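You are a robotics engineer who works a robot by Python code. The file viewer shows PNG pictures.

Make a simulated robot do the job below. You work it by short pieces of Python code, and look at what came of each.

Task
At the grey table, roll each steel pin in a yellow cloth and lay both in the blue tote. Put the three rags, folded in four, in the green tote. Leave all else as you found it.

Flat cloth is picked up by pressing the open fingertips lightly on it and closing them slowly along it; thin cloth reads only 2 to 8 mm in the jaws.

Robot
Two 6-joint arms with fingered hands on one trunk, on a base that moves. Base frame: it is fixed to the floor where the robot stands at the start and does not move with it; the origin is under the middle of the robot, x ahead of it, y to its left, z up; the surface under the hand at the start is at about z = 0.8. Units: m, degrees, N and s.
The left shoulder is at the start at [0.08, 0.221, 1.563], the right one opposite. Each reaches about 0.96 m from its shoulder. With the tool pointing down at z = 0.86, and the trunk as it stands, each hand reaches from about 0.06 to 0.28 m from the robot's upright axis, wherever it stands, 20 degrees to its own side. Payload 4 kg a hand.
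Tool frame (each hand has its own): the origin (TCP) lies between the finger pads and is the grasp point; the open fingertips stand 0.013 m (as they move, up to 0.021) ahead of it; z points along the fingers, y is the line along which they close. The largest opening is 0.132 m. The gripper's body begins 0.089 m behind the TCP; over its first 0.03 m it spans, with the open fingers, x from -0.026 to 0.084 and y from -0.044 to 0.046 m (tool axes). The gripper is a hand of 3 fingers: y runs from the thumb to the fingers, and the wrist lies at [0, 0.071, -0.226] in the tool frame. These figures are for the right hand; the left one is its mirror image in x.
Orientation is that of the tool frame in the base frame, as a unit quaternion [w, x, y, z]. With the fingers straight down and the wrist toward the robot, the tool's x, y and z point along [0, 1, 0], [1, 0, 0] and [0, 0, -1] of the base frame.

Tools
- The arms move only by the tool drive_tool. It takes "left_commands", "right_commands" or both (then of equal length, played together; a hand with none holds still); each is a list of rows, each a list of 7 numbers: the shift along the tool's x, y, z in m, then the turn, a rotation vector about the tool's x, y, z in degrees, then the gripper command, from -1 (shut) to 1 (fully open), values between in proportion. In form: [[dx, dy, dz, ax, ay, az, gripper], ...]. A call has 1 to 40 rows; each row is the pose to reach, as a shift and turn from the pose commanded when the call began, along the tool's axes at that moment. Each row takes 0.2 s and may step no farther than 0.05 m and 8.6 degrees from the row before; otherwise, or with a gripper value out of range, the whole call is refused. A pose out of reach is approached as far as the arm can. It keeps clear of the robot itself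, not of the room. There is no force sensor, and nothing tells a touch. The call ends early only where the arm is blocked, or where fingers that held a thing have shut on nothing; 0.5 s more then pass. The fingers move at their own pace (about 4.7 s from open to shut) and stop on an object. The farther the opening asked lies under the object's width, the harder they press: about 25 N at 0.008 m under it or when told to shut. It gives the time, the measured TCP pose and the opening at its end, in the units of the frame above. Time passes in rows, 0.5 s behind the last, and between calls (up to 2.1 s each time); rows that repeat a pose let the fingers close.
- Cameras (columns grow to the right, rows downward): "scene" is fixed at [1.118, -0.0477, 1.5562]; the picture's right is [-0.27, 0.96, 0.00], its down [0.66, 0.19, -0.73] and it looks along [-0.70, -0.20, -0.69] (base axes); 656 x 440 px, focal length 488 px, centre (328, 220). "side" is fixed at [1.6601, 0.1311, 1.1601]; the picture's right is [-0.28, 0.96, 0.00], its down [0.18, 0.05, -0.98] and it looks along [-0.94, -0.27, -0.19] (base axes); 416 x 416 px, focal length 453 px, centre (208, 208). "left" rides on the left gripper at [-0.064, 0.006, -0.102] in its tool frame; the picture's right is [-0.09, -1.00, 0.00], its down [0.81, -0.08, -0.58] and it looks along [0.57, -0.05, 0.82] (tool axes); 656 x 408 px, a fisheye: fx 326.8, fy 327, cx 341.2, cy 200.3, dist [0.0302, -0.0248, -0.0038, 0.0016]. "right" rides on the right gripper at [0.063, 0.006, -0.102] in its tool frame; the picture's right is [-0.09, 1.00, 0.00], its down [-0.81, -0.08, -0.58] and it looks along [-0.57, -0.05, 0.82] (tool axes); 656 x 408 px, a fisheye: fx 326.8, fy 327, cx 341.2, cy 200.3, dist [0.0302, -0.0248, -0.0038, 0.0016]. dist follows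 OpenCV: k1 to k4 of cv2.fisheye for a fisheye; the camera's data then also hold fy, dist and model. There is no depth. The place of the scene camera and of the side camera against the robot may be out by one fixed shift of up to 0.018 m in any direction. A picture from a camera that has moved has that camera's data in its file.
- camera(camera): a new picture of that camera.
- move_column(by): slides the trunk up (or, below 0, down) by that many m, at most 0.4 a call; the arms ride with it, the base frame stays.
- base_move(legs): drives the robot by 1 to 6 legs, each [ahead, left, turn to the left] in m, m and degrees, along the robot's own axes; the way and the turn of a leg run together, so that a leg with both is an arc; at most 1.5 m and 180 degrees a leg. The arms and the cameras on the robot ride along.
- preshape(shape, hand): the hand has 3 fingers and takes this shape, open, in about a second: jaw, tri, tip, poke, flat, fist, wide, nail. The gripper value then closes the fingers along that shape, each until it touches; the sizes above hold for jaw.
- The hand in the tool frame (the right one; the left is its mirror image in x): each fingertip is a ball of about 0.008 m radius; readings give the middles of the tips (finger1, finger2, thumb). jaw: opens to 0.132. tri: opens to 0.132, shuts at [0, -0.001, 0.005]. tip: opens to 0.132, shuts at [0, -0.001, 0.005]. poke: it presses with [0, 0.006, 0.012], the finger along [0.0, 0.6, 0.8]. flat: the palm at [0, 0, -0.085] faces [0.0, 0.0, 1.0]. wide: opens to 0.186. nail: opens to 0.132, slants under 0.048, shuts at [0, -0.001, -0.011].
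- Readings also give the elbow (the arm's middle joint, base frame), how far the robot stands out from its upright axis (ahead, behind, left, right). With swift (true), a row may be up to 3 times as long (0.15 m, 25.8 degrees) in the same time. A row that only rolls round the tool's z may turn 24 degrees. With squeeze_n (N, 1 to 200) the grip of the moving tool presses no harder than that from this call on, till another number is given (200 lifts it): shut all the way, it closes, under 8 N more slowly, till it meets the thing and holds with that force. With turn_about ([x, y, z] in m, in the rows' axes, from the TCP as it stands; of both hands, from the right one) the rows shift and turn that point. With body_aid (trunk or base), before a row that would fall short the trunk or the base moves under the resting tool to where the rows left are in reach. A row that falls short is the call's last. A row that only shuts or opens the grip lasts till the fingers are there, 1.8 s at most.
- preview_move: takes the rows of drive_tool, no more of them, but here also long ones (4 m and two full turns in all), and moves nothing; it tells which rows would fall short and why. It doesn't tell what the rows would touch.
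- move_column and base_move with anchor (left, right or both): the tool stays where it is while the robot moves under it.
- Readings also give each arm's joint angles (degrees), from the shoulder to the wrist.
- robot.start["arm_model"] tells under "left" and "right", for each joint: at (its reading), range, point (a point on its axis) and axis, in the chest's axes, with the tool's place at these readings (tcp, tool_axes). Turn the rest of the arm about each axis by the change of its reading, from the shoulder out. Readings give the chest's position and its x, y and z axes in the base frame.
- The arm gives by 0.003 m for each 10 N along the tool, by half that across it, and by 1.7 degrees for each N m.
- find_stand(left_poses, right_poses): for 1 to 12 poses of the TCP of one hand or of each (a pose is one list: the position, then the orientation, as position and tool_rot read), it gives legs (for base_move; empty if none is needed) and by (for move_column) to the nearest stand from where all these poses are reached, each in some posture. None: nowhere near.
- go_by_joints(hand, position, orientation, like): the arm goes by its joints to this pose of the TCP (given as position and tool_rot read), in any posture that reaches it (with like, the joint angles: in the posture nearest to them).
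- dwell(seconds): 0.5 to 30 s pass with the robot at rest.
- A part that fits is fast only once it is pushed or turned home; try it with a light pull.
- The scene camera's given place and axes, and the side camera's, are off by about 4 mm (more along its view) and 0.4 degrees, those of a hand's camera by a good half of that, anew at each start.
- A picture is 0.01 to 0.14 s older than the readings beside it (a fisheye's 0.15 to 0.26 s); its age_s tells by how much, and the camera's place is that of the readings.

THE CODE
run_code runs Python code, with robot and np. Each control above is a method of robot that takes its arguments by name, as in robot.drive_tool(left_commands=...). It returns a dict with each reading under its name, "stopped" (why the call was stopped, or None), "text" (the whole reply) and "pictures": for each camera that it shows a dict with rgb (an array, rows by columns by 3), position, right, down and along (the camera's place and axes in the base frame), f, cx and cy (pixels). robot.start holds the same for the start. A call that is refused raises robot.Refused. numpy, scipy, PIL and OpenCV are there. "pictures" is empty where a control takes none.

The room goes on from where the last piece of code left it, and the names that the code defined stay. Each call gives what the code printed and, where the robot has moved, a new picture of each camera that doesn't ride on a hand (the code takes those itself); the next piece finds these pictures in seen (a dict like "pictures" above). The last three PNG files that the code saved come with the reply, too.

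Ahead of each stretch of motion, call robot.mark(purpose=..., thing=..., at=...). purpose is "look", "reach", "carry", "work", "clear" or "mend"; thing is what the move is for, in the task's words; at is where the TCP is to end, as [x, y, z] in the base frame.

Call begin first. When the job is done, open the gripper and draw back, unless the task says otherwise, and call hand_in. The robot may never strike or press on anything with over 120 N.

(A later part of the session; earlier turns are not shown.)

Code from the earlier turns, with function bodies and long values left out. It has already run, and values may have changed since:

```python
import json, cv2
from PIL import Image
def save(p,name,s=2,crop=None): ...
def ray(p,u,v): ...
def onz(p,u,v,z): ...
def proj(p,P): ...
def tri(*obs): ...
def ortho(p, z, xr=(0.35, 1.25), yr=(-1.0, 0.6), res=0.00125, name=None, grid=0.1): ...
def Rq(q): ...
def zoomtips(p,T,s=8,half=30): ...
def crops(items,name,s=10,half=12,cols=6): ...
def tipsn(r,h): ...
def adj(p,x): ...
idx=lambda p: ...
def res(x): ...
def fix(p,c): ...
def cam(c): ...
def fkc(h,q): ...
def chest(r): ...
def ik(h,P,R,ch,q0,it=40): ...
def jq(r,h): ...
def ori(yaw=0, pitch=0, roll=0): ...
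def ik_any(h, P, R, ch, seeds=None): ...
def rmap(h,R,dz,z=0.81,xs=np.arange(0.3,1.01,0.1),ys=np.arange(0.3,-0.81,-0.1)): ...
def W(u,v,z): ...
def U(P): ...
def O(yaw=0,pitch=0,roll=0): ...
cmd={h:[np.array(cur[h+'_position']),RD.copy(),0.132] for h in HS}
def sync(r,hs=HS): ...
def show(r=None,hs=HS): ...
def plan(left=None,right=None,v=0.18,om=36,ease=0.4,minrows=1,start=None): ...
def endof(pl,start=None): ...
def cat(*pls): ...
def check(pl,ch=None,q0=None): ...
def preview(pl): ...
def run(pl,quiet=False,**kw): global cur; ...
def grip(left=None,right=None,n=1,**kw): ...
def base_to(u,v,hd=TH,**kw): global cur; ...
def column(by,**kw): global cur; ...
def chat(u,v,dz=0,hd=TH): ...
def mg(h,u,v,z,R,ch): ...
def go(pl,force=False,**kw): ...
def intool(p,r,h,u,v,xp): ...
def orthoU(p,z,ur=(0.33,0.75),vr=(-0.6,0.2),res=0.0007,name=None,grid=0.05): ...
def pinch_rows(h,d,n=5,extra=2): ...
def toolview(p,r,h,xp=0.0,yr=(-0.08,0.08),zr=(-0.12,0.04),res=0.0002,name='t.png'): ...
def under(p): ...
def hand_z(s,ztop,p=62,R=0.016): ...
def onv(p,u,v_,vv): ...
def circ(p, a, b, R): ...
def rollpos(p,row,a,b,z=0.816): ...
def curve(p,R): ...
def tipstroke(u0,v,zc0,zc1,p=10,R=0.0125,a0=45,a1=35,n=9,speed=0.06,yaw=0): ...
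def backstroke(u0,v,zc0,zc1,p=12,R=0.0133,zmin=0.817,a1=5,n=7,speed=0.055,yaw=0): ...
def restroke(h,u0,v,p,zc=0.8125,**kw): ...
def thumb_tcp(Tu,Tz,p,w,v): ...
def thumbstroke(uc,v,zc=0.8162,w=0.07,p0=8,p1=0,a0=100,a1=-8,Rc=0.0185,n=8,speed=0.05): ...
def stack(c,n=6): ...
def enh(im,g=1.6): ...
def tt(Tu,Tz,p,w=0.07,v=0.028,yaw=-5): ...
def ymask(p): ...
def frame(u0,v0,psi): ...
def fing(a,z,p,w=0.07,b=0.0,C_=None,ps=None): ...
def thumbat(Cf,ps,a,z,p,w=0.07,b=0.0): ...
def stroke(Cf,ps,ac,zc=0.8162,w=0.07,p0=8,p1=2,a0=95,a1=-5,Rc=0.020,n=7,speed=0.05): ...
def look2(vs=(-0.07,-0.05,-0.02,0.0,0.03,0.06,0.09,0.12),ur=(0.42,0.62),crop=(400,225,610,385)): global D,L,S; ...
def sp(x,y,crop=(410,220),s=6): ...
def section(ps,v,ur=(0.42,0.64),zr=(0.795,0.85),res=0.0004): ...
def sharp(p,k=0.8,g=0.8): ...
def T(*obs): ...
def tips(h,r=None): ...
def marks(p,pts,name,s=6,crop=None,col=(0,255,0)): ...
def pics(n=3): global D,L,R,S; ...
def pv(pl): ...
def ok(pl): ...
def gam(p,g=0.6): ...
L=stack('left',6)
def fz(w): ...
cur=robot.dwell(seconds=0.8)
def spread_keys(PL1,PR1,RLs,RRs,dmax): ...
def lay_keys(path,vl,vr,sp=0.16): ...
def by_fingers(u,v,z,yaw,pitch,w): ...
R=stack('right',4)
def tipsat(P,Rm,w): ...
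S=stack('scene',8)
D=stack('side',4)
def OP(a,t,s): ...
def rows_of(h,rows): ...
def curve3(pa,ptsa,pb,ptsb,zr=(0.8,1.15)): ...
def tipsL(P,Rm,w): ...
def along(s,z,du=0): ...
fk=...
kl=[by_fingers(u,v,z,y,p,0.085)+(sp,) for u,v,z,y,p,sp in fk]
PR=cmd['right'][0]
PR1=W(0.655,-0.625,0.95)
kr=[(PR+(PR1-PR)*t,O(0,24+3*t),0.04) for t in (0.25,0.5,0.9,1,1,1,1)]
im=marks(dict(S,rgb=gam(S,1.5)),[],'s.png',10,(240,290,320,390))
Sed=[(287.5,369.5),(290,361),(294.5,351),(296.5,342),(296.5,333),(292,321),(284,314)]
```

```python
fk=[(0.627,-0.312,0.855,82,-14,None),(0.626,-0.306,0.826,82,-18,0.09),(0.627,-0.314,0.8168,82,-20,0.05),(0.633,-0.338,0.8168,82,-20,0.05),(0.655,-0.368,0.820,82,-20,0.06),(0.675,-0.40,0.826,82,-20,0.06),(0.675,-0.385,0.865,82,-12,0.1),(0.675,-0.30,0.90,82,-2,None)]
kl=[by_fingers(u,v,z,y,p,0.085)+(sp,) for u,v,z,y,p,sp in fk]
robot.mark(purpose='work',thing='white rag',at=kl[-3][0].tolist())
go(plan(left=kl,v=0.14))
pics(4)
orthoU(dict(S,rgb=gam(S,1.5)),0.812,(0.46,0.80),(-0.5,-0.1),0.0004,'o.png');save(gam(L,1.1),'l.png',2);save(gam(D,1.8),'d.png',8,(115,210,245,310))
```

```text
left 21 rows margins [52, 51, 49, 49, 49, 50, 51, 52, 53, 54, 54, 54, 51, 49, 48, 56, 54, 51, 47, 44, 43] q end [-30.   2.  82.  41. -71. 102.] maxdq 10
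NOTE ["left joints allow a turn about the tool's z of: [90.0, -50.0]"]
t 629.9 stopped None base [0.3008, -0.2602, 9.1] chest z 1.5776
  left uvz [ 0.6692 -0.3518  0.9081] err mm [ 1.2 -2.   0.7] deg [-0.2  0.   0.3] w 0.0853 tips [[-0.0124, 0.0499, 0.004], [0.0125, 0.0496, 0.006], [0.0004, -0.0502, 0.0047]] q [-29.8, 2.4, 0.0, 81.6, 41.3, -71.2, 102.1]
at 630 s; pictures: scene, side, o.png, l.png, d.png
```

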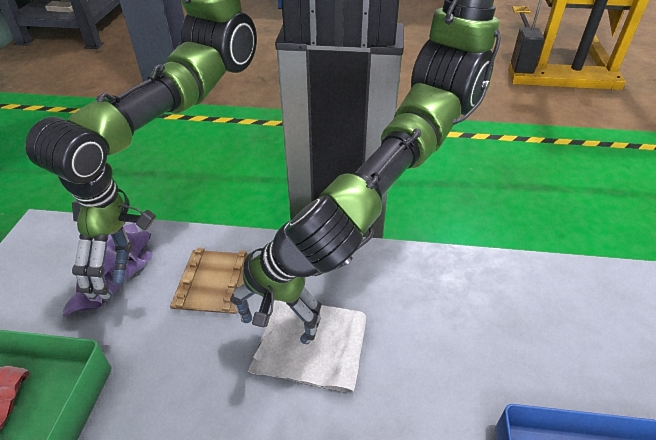

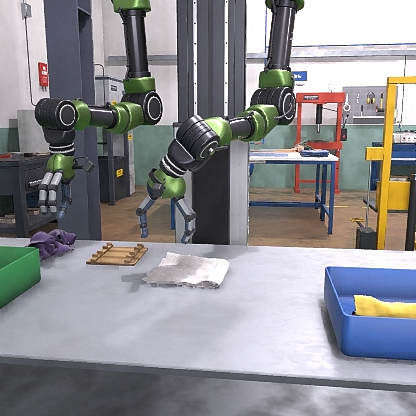

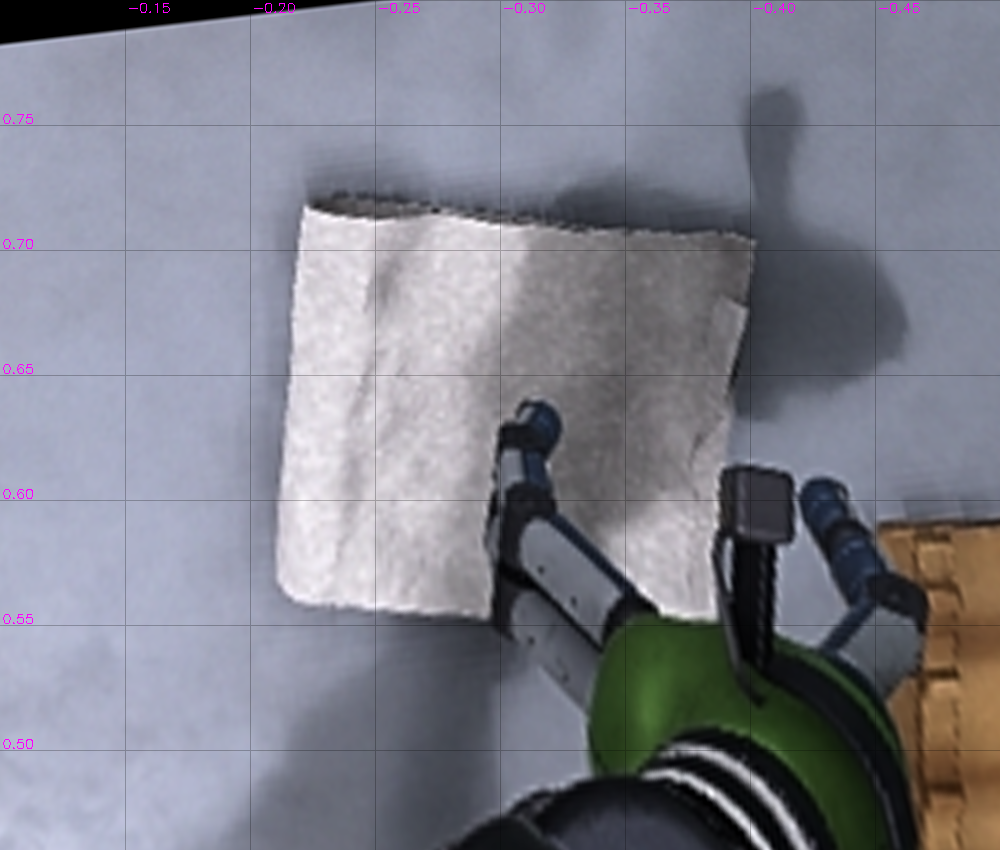

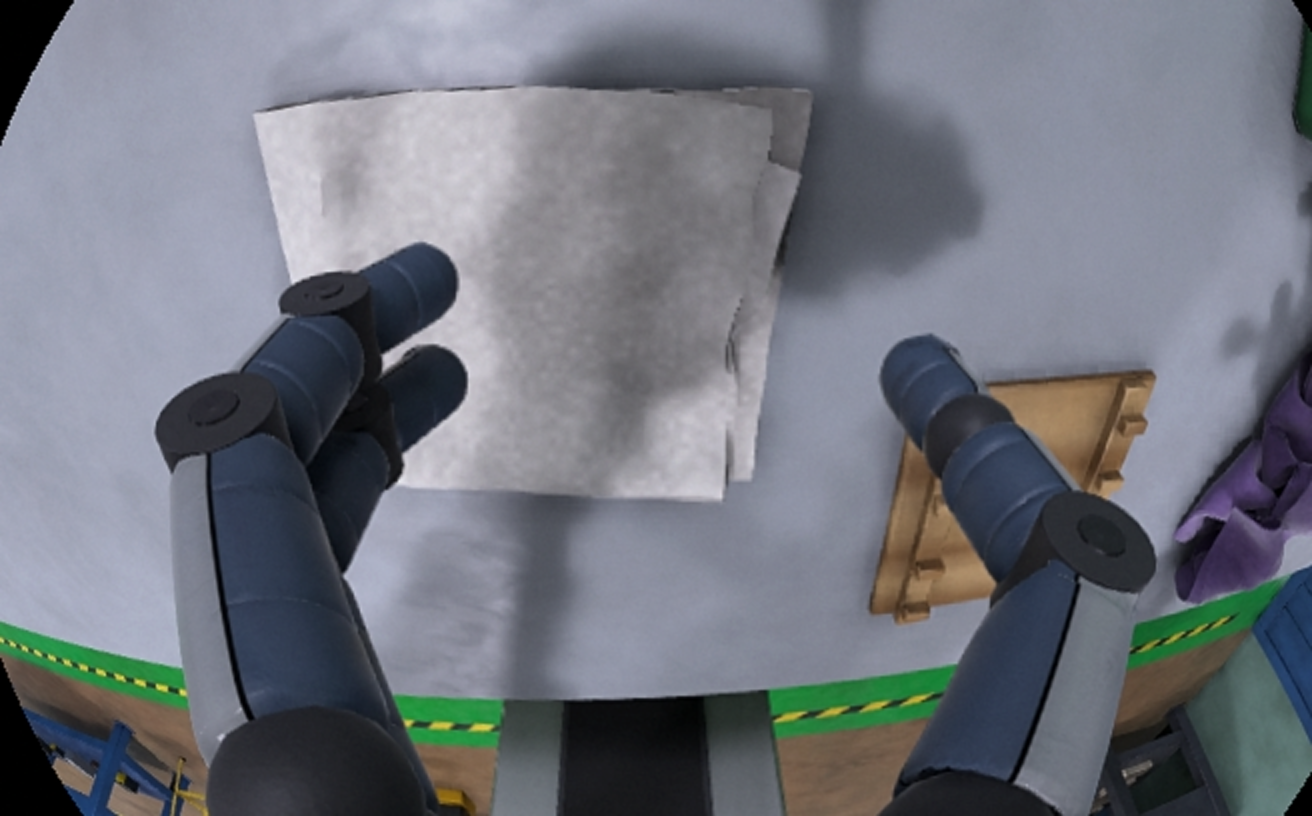

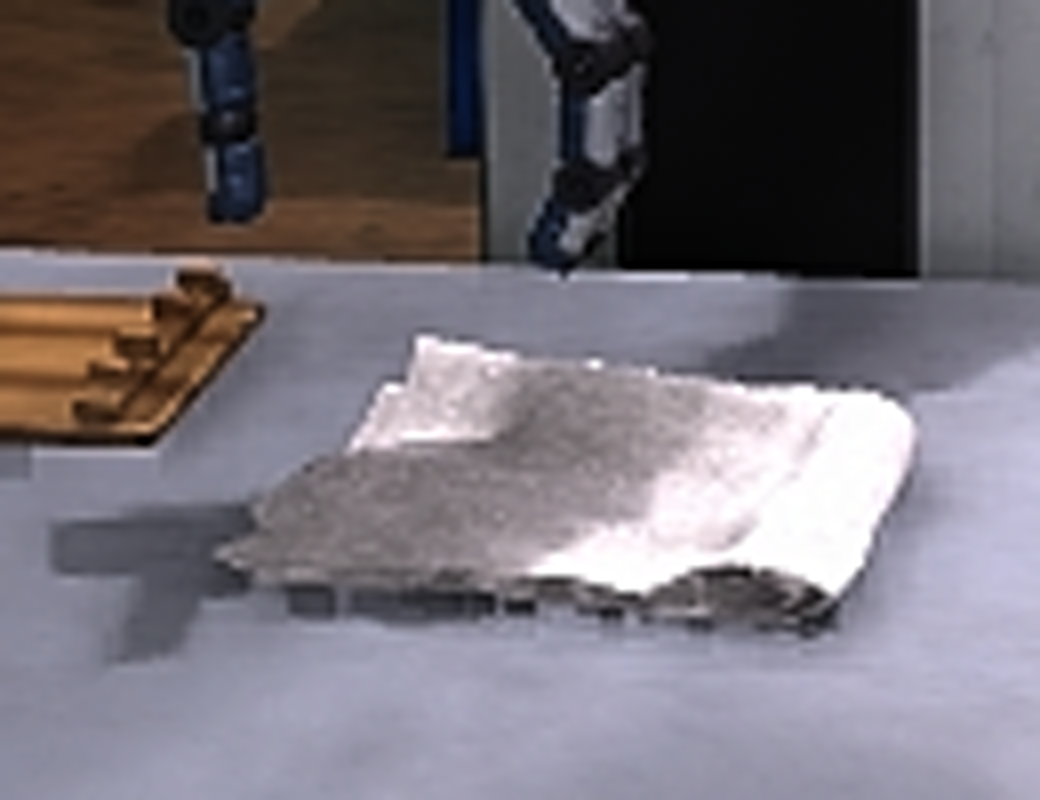

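```python
kl=[(W(0.69,-0.19,0.95),O(80,0,-12),0.03),(W(0.69,-0.07,0.97),O(76,0,-25),0.03)]
kr=[(W(0.62,-0.46,0.92),O(0,21),0.04),(W(0.577,-0.305,0.858),O(-4,8),0.04)]
robot.mark(purpose='reach',thing='white rag',at=W(0.578,-0.305,0.815).tolist())
go(plan(left=kl,right=kr))
pics(4)
save(gam(R,1.1),'r.png',2);orthoU(dict(R,rgb=gam(R,1.0)),0.812,(0.48,0.74),(-0.43,-0.19),0.00025,'o.png',grid=0.02);
```

```text
left 12 rows margins [42, 40, 37, 34, 32, 30, 27, 25, 22, 20, 18, 18] q end [ 20. -13. 105.  46. -97.  50.] maxdq 6
right 12 rows margins [9, 9, 8, 8, 8, 8, 8, 8, 9, 10, 12, 13] q end [ -38.   -3.   81.   21. -102.   42.] maxdq 7
NOTE ["left joints allow a turn about the tool's z of: [230.0, -100.0]", "right joints allow a turn about the tool's z of: [120.0, -220.0]"]
t 633.3 stopped None base [0.3008, -0.2602, 9.1] chest z 1.5775
  left uvz [ 0.6899 -0.0706  0.9702] err mm [-0.1 -0.6  0.2] deg [-0.3 -0.   0.2] w 0.0284 tips [[-0.0123, 0.0237, 0.0047], [0.0123, 0.0231, 0.0062], [-0.0003, -0.0242, 0.0037]] q [20.1, -13.3, 0.0, 104.8, 46.2, -96.5, 49.7]
  right uvz [ 0.5765 -0.3051  0.8576] err mm [-0.5 -0.1 -0.4] deg [-0.1 -0.4  0.2] w 0.0392 tips [[0.0124, 0.0275, 0.0051], [-0.0123, 0.028, 0.0049], [0.0003, -0.0284, 0.004]] q [-38.0, -2.8, 0.0, 80.6, 21.2, -101.3, 42.4]
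at 633 s; pictures: scene, side, r.png, o.png
```

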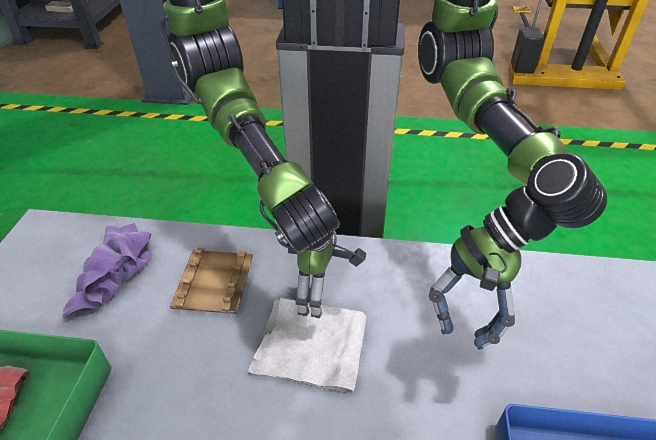

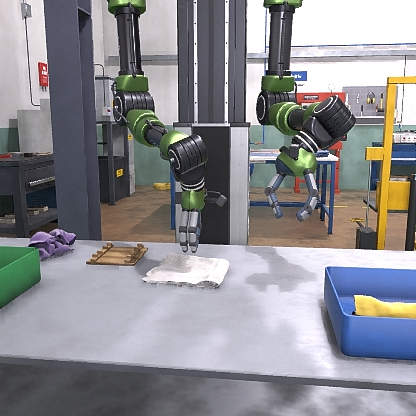

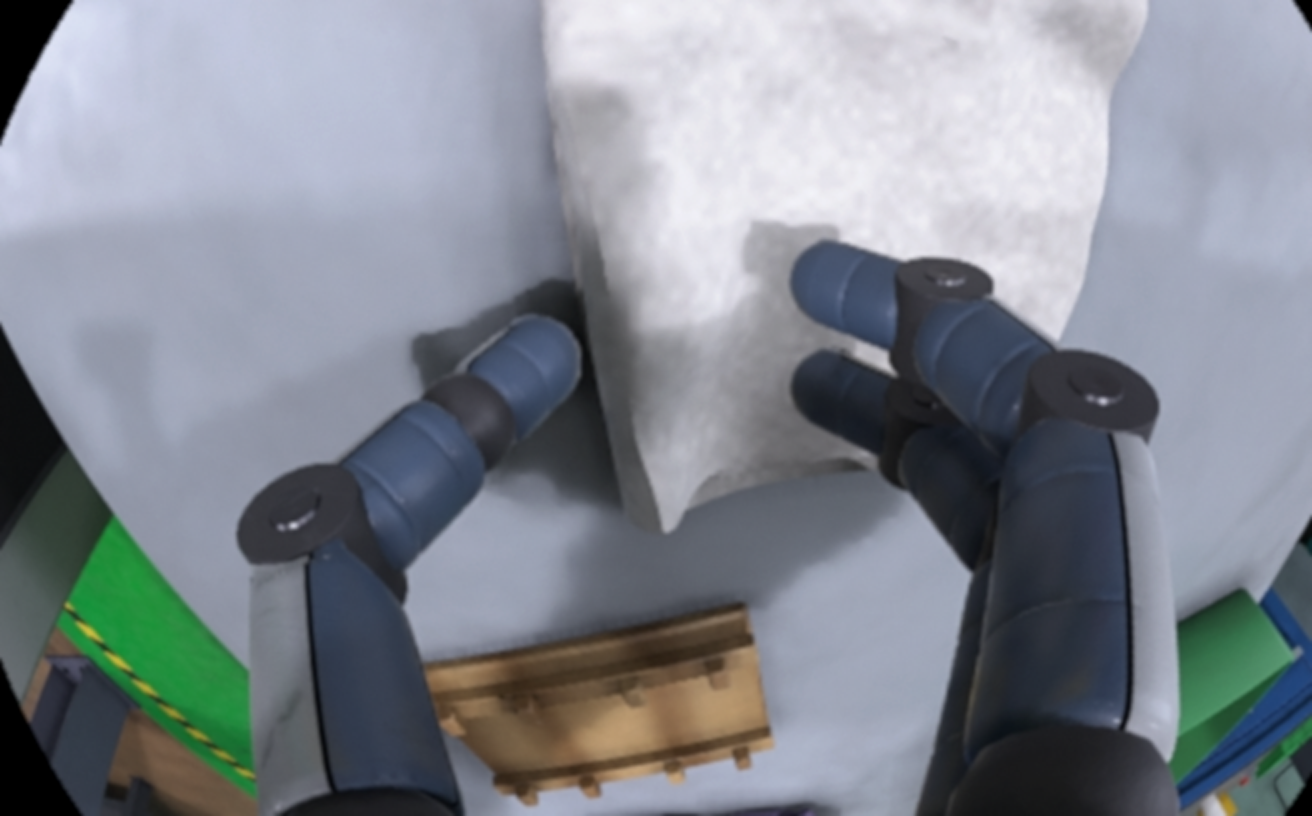

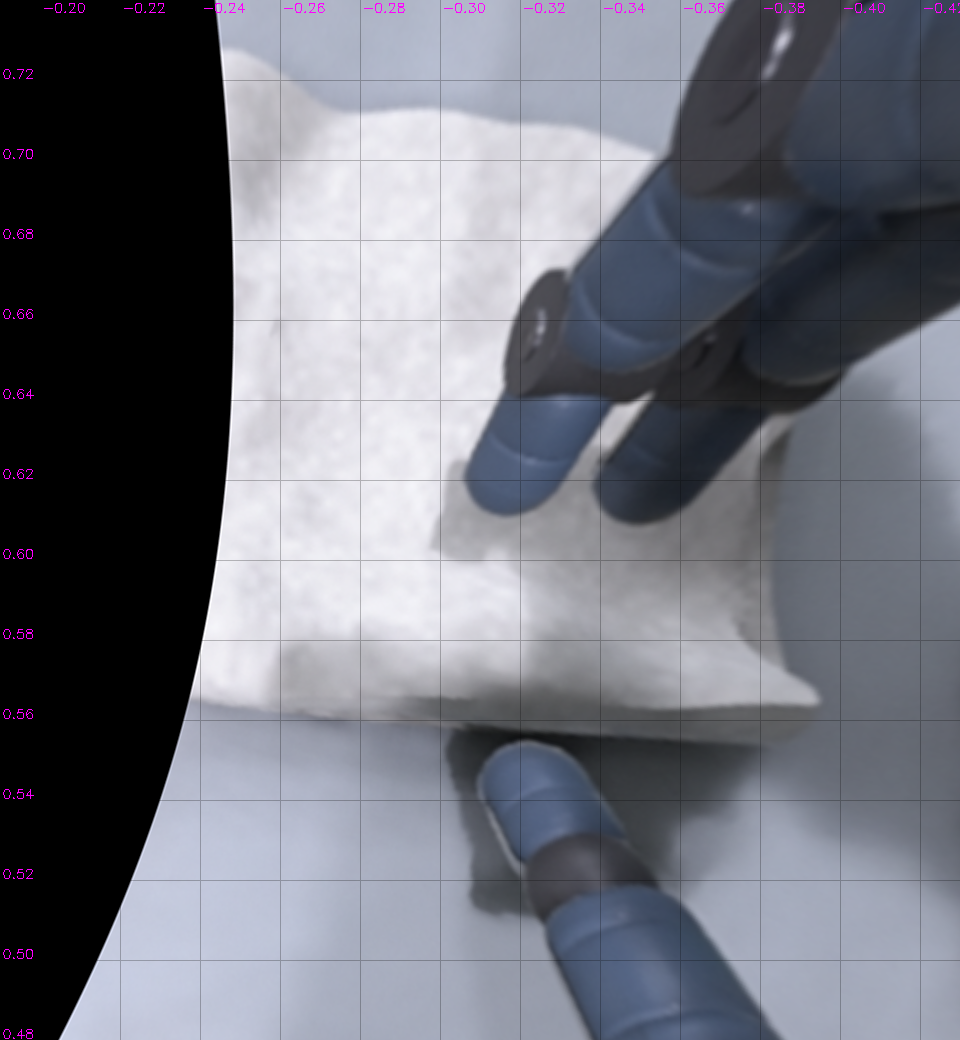

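```python
def packet_pinch(u,v,yaw):
    P0=W(u,v,0.815);d=W(np.cos(np.radians(yaw)),np.sin(np.radians(yaw)),0);P1=P0+0.02*d+[0,0,-0.0005]
    pl=plan(right=[(P0,O(yaw,5.5),0.04,0.08)])
    for i in range(9):
        t=min(1,(i+1)/7);pl['right'].append((P0+(P1-P0)*t,O(yaw,5.5+6.5*t),0.0))
    return pl,P1+0.006*d+[0,0,0.05]
pl,P2=packet_pinch(0.577,-0.305,-4)
robot.mark(purpose='reach',thing='white rag',at=W(0.577,-0.305,0.815).tolist())
go(pl,squeeze_n=20)
R0=cam('right')
robot.mark(purpose='carry',thing='white rag',at=P2.tolist())
go(plan(right=[(P2,O(-4,16),0,0.1)]))
pics(3)
save(gam(R0,1.1),'r0.png',2);save(gam(R,1.1),'r.png',2);save(gam(D,1.8),'d.png',8,(115,210,245,310))
```

```text
right 14 rows margins [13, 14, 16, 18, 18, 19, 20, 20, 21, 21, 22, 23, 23, 23] q end [-37.   0.  70.  18. -92.  39.] maxdq 4
NOTE ["right joints allow a turn about the tool's z of: [110.0, -220.0]"]
t 636.7 stopped None base [0.3009, -0.2602, 9.1] chest z 1.5775
  right uvz [ 0.5981 -0.3064  0.8175] err mm [ 1.1 -0.   3. ] deg [ 0.  -0.1  0.2] w 0.0 tips [[0.0112, 0.0038, 0.0065], [-0.0113, 0.0052, 0.005], [-0.0004, -0.0119, 0.004]] q [-37.3, 0.4, 0.0, 70.1, 18.2, -91.9, 38.8]
right 5 rows margins [22, 21, 19, 18, 17] q end [-38.  -4.  84.  16. -97.  42.] maxdq 5
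NOTE ["right joints allow a turn about the tool's z of: [110.0, -220.0]"]
t 638.3 stopped None base [0.3008, -0.2602, 9.1] chest z 1.5775
  right uvz [ 0.6025 -0.3075  0.8636] err mm [-0.4 -0.7 -0.9] deg [-0.1 -0.   0.2] w 0.0 tips [[0.0112, 0.0038, 0.0065], [-0.012, 0.0031, 0.0056], [-0.0002, -0.011, 0.0024]] q [-38.6, -3.9, 0.0, 83.3, 16.1, -97.1, 42.5]
at 638 s; pictures: scene, side, r0.png, r.png, d.png
```

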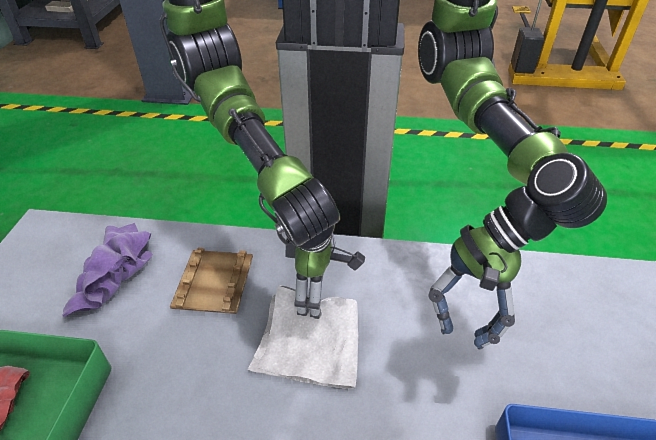

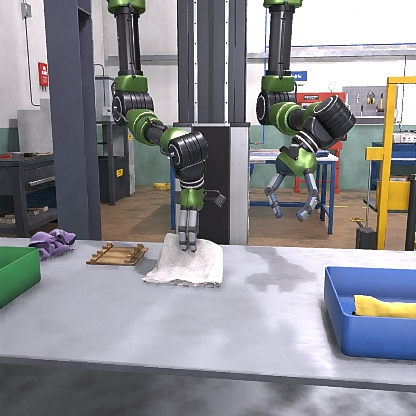

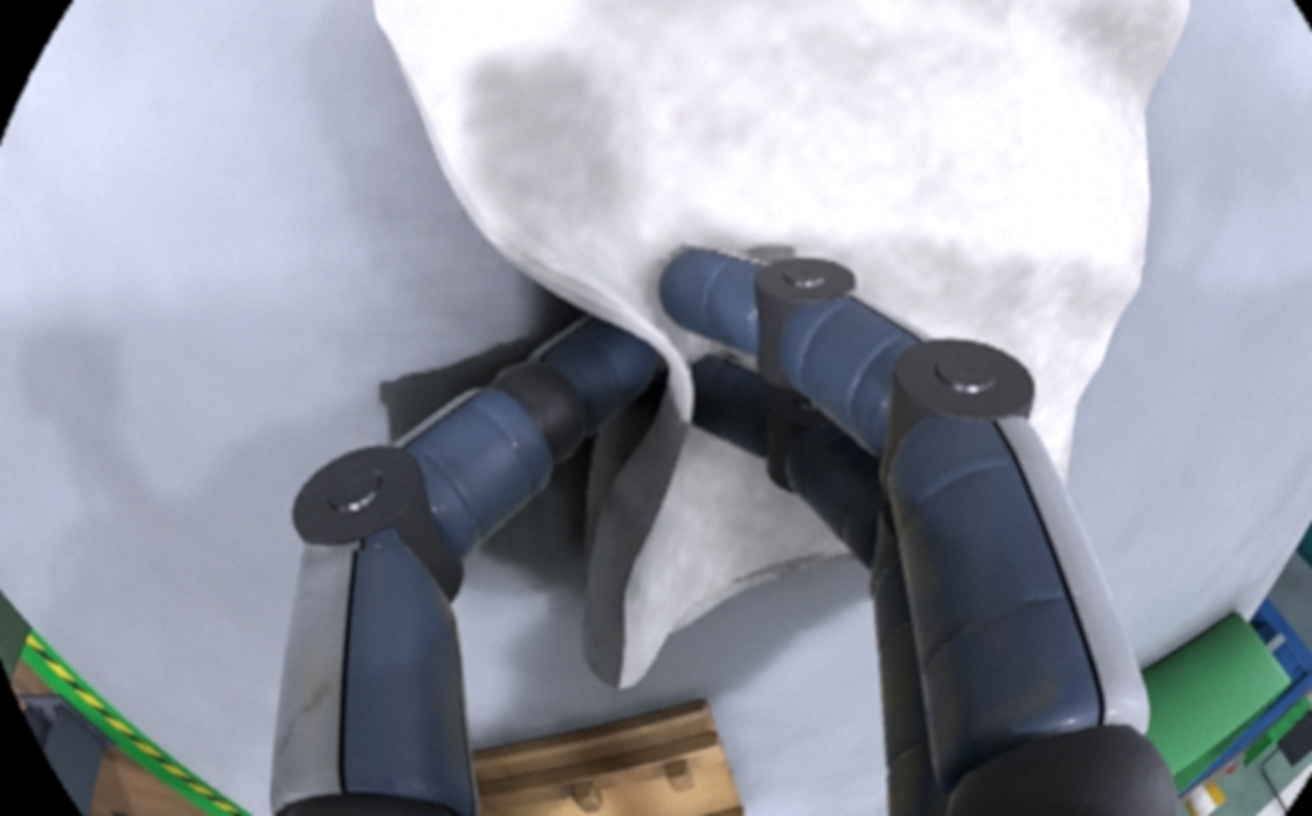

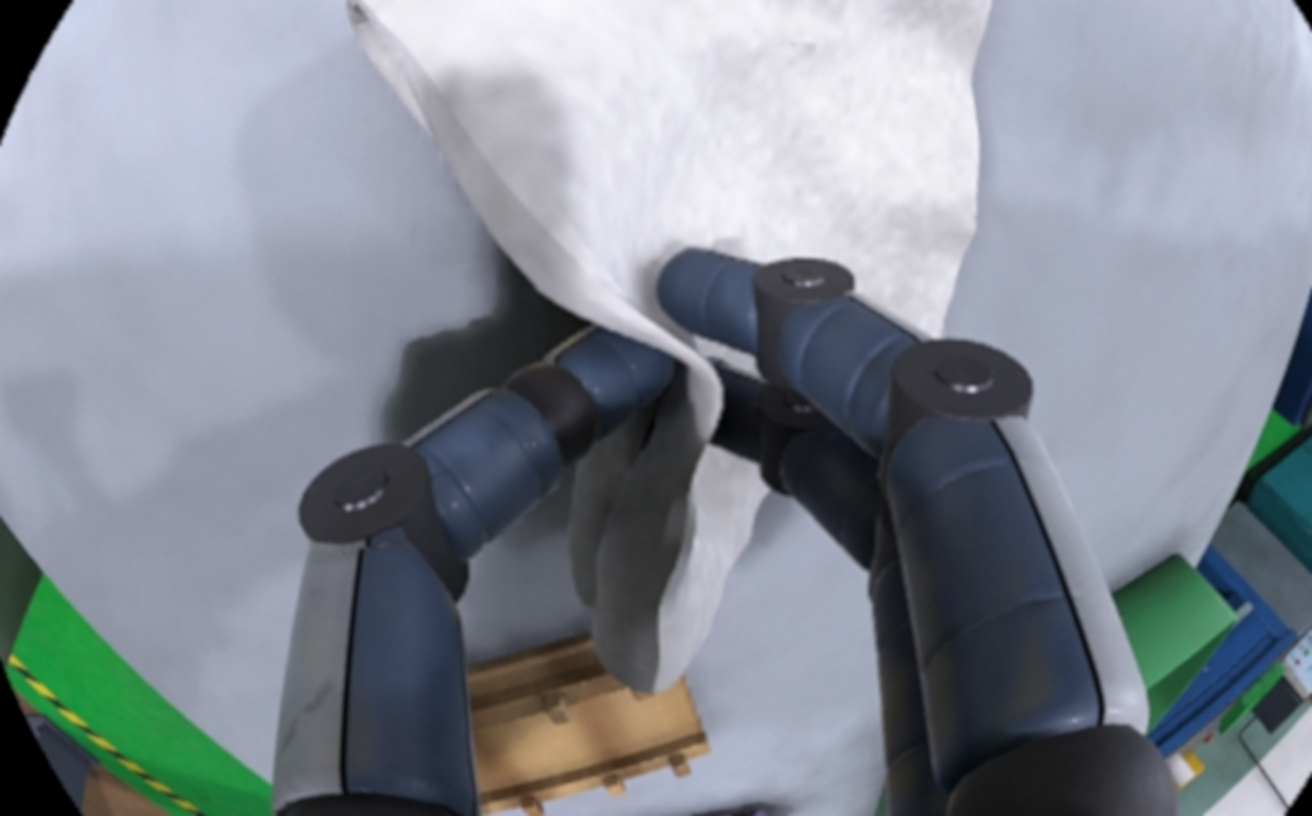

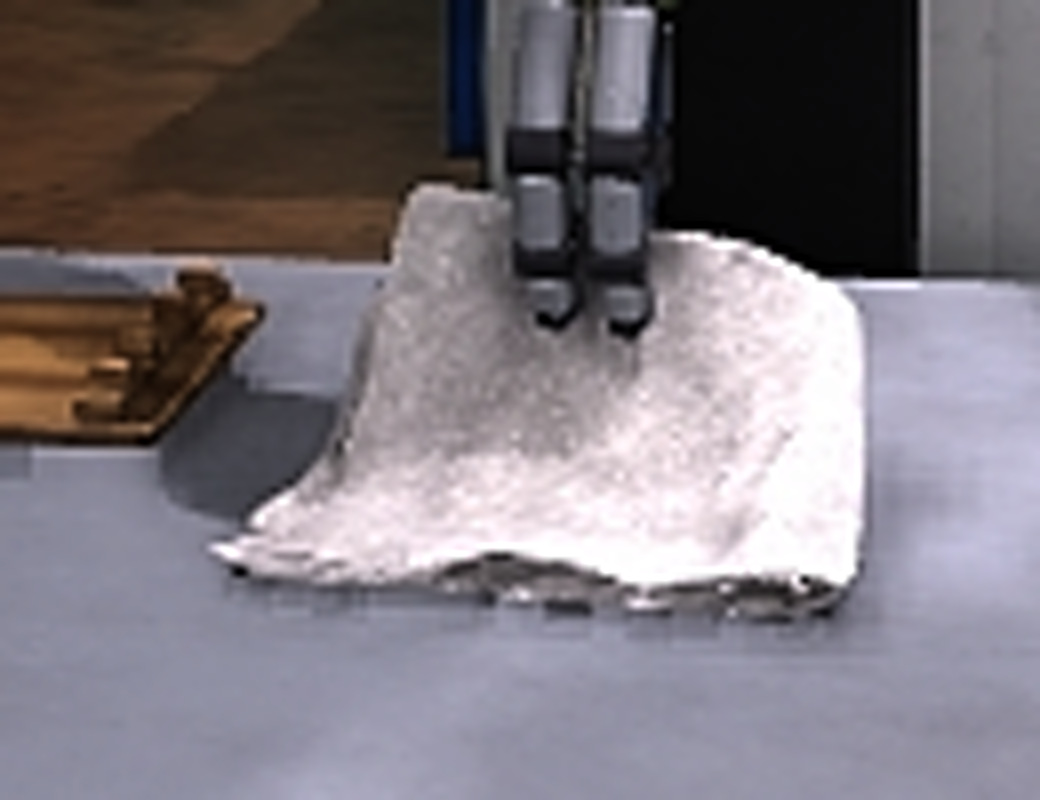

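```python
ch=chest(cur)
for u,r in ((0.83,-5),(0.835,-8),(0.825,-5)):
    print(u,r,[int(ik('right',W(u,v,z),O(90,p,r),ch,[20,35,40,-45,-60,-100])[2]) for v,z,p in ((-0.745,0.89,8),(-0.785,0.842,0),(-0.80,0.845,-15))],[round(ik('right',W(u,v,z),O(90,p,r),ch,[20,35,40,-45,-60,-100])[1],4) for v,z,p in ((-0.745,0.89,8),(-0.785,0.842,0),(-0.80,0.845,-15))])
kr=[(W(0.665,-0.325,0.975),O(-2,36),0,0.14),(W(0.76,-0.50,1.04),O(32,33,-14),0),(W(0.83,-0.715,1.035),O(90,0,-6),0)]
robot.mark(purpose='carry',thing='white rag',at=W(0.83,-0.715,1.035).tolist())
go(plan(right=kr))
pics(2)
save(gam(R,1.1),'r.png',2);save(gam(S,1.3),'s.png',4,(0,200,220,440))
```

```text
0.83 -5 [48, 10, 14] [np.float64(0.0), np.float64(0.0006), np.float64(0.0102)]
0.835 -8 [50, 20, 5] [np.float64(0.0), np.float64(0.0001), np.float64(0.0044)]
0.825 -5 [50, 19, 14] [np.float64(0.0), np.float64(0.0001), np.float64(0.0046)]
right 22 rows margins [17, 16, 15, 14, 15, 14, 10, 7, 5, 4, 5, 6, 6, 7, 9, 11, 14, 18, 21, 25, 28, 29] q end [  15.   15.   86.  -37.  -85. -105.] maxdq 12
NOTE ["right joints allow a turn about the tool's z of: [50.0, -60.0]"]
t 643.6 stopped None base [0.3008, -0.2602, 9.1] chest z 1.5775
  right uvz [ 0.8306 -0.7159  1.0354] err mm [ 0.6 -0.9  0.4] deg [-0.1  0.1 -0.1] w 0.0 tips [[0.012, 0.003, 0.0058], [-0.0111, 0.0026, 0.0042], [-0.0003, -0.0094, 0.0026]] q [15.2, 15.4, 0.0, 86.8, -37.3, -85.8, -105.0]
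at 644 s; pictures: scene, side, r.png, s.png
```

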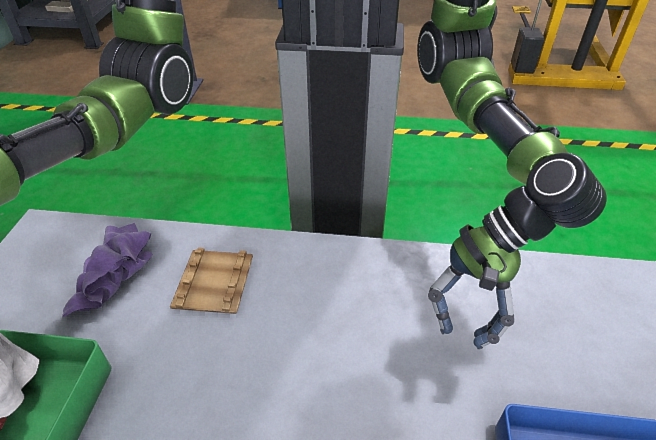

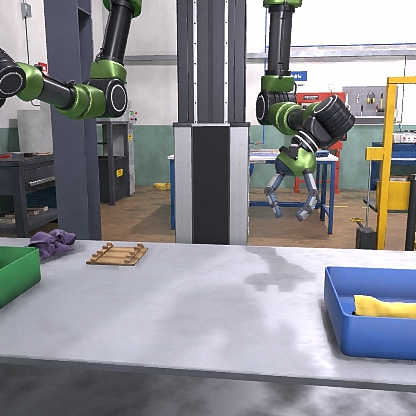

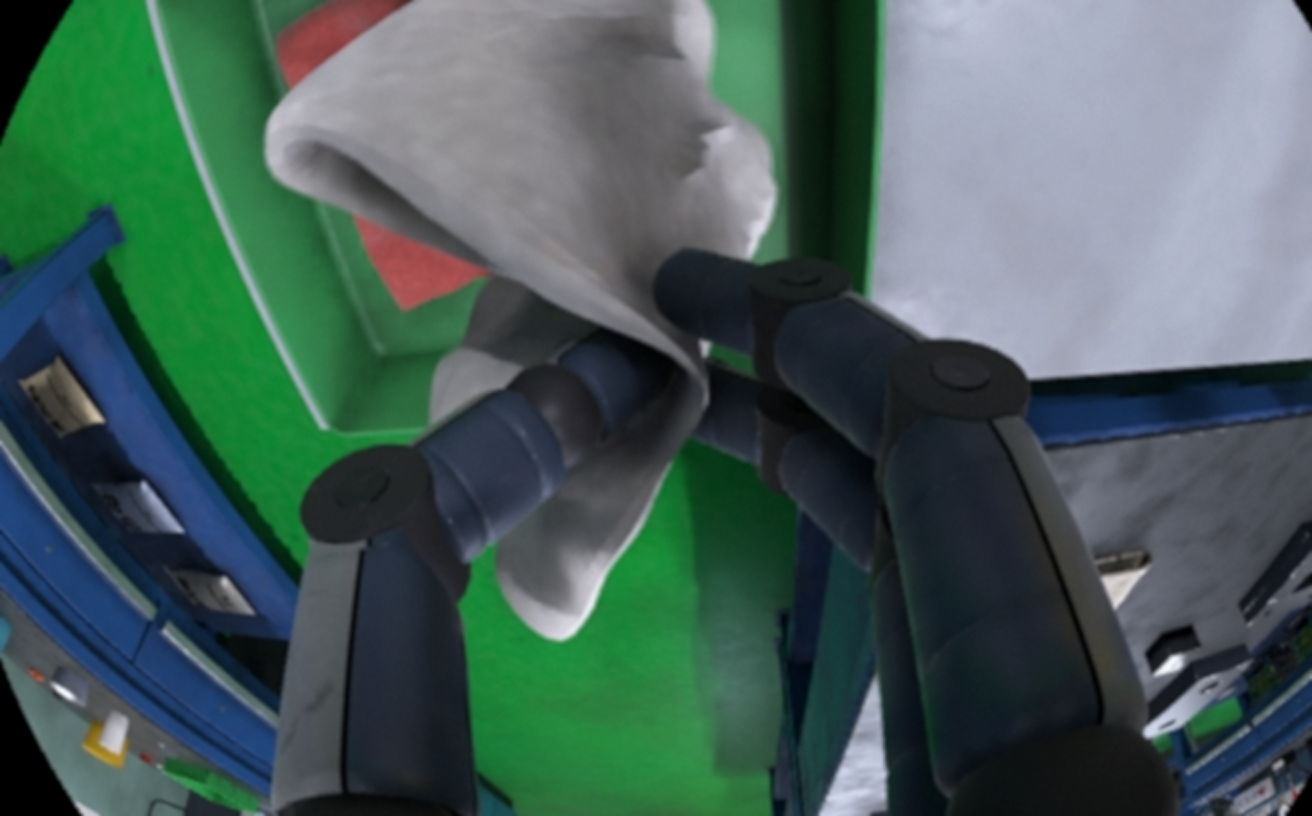

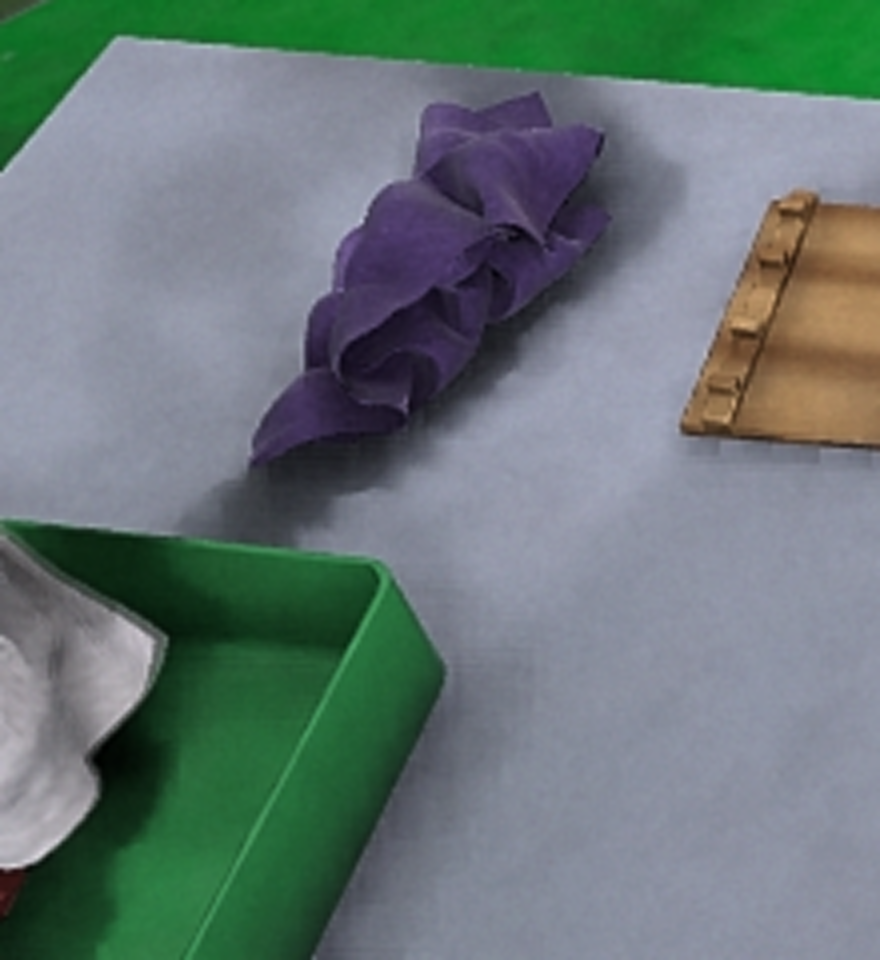

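```python
T((R,356,15),(S,41.5,360));T((R,388,95),(S,24,398))
kr=[(W(0.83,-0.735,0.995),O(90,14,-6),0,0.13),(W(0.83,-0.752,0.935),O(90,24,-6),0,0.12),(W(0.83,-0.772,0.885),O(90,22,-6),0,0.1),(W(0.83,-0.787,0.845),O(90,12,-7),0,0.08)]
robot.mark(purpose='carry',thing='white rag',at=kr[-1][0].tolist())
go(plan(right=kr))
pics(2)
save(gam(R,1.1),'r.png',2);save(gam(S,1.3),'s.png',6,(0,310,130,440))
```

```text
[ 0.7833 -0.6934  0.915 ] [0.0109 0.0109]
[ 0.8414 -0.6785  0.9222] [0.0067 0.0067]
right 12 rows margins [29, 31, 34, 38, 42, 46, 45, 37, 32, 26, 21, 18] q end [ 28.  36.  21. -33. -43. -93.] maxdq 8
NOTE ["right joints allow a turn about the tool's z of: [0.0, -40.0]"]
t 647.7 stopped None base [0.3008, -0.2602, 9.1] chest z 1.5776
  right uvz [ 0.8309 -0.7879  0.8455] err mm [ 0.9 -0.9  0.5] deg [-0.1 -0.2  0.1] w 0.0 tips [[0.012, 0.003, 0.0058], [-0.0111, 0.0026, 0.0042], [-0.0003, -0.0094, 0.0026]] q [28.3, 35.4, 0.0, 22.7, -32.6, -43.6, -93.6]
at 648 s; pictures: scene, side, r.png, s.png
```

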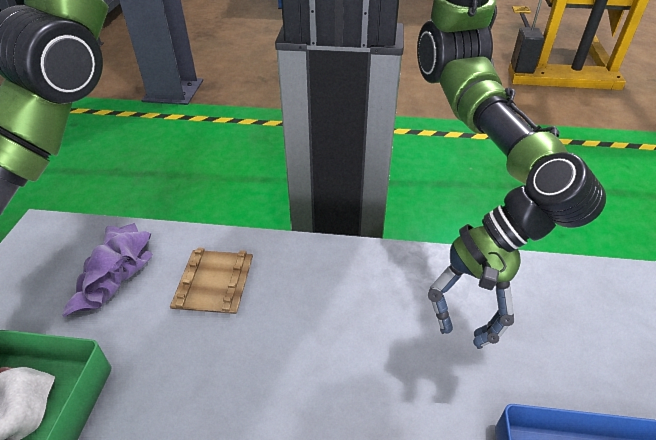

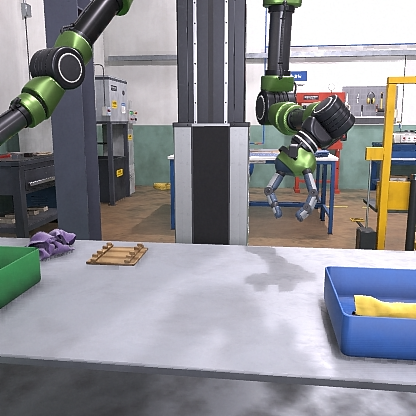

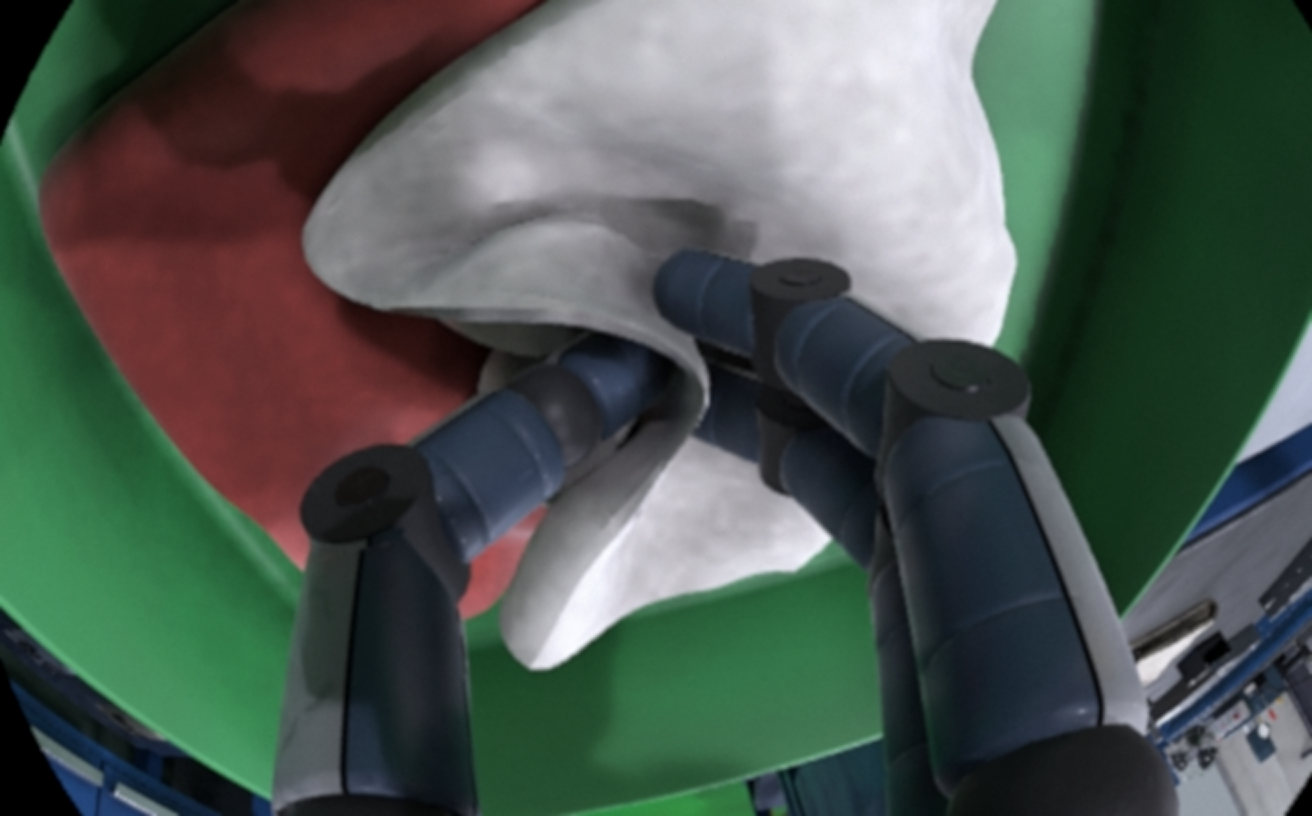

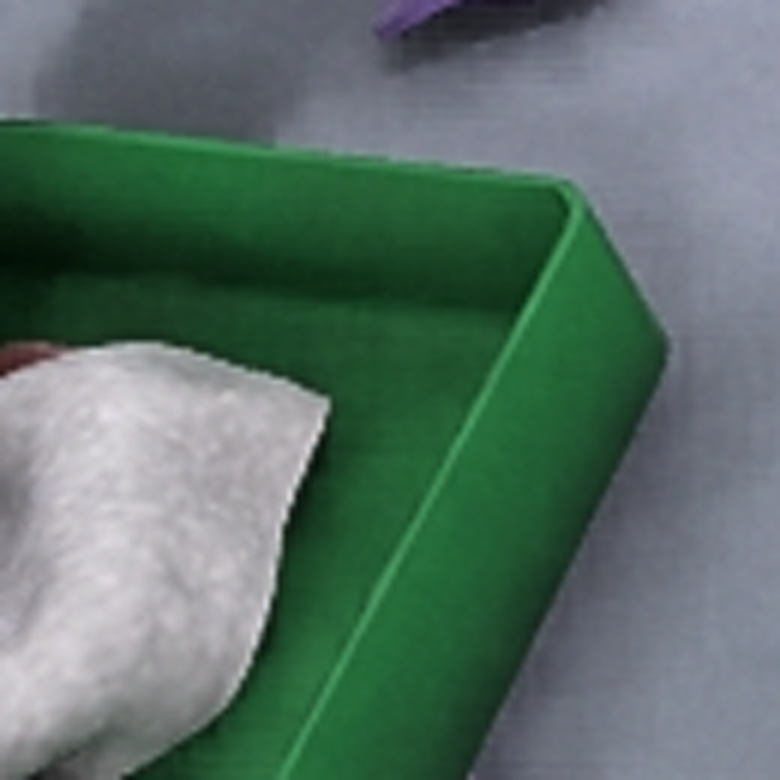

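```python
kr=[(W(0.825,-0.805,0.846),O(90,10,-10),0,0.06),(W(0.823,-0.818,0.85),O(90,4,-12),0.03,0.02),(W(0.823,-0.825,0.875),O(90,0,-10),0.03,0.07),(W(0.80,-0.79,0.96),O(90,0,-5),0.03,0.16)]
robot.mark(purpose='clear',thing='white rag',at=kr[-1][0].tolist())
go(plan(right=kr,om=25))
pics(3)
save(gam(R,1.1),'r.png',2);save(gam(S,1.3),'s.png',6,(0,310,130,440))
```

```text
right 12 rows margins [20, 24, 28, 30, 32, 34, 37, 43, 51, 52, 46, 44] q end [  25.   16.   74.  -36.  -71. -106.] maxdq 10
NOTE ["right joints allow a turn about the tool's z of: [290.0, -50.0]"]
t 650.7 stopped None base [0.3008, -0.2602, 9.1] chest z 1.5775
  right uvz [ 0.8002 -0.7905  0.9607] err mm [ 0.2 -0.5  0.7] deg [ 0.1 -0.1  0.3] w 0.031 tips [[0.0117, 0.0234, 0.0049], [-0.0133, 0.0229, 0.0048], [0.0001, -0.0233, 0.0038]] q [24.7, 15.3, 0.0, 74.5, -36.2, -70.6, -106.1]
at 651 s; pictures: scene, side, r.png, s.png
```

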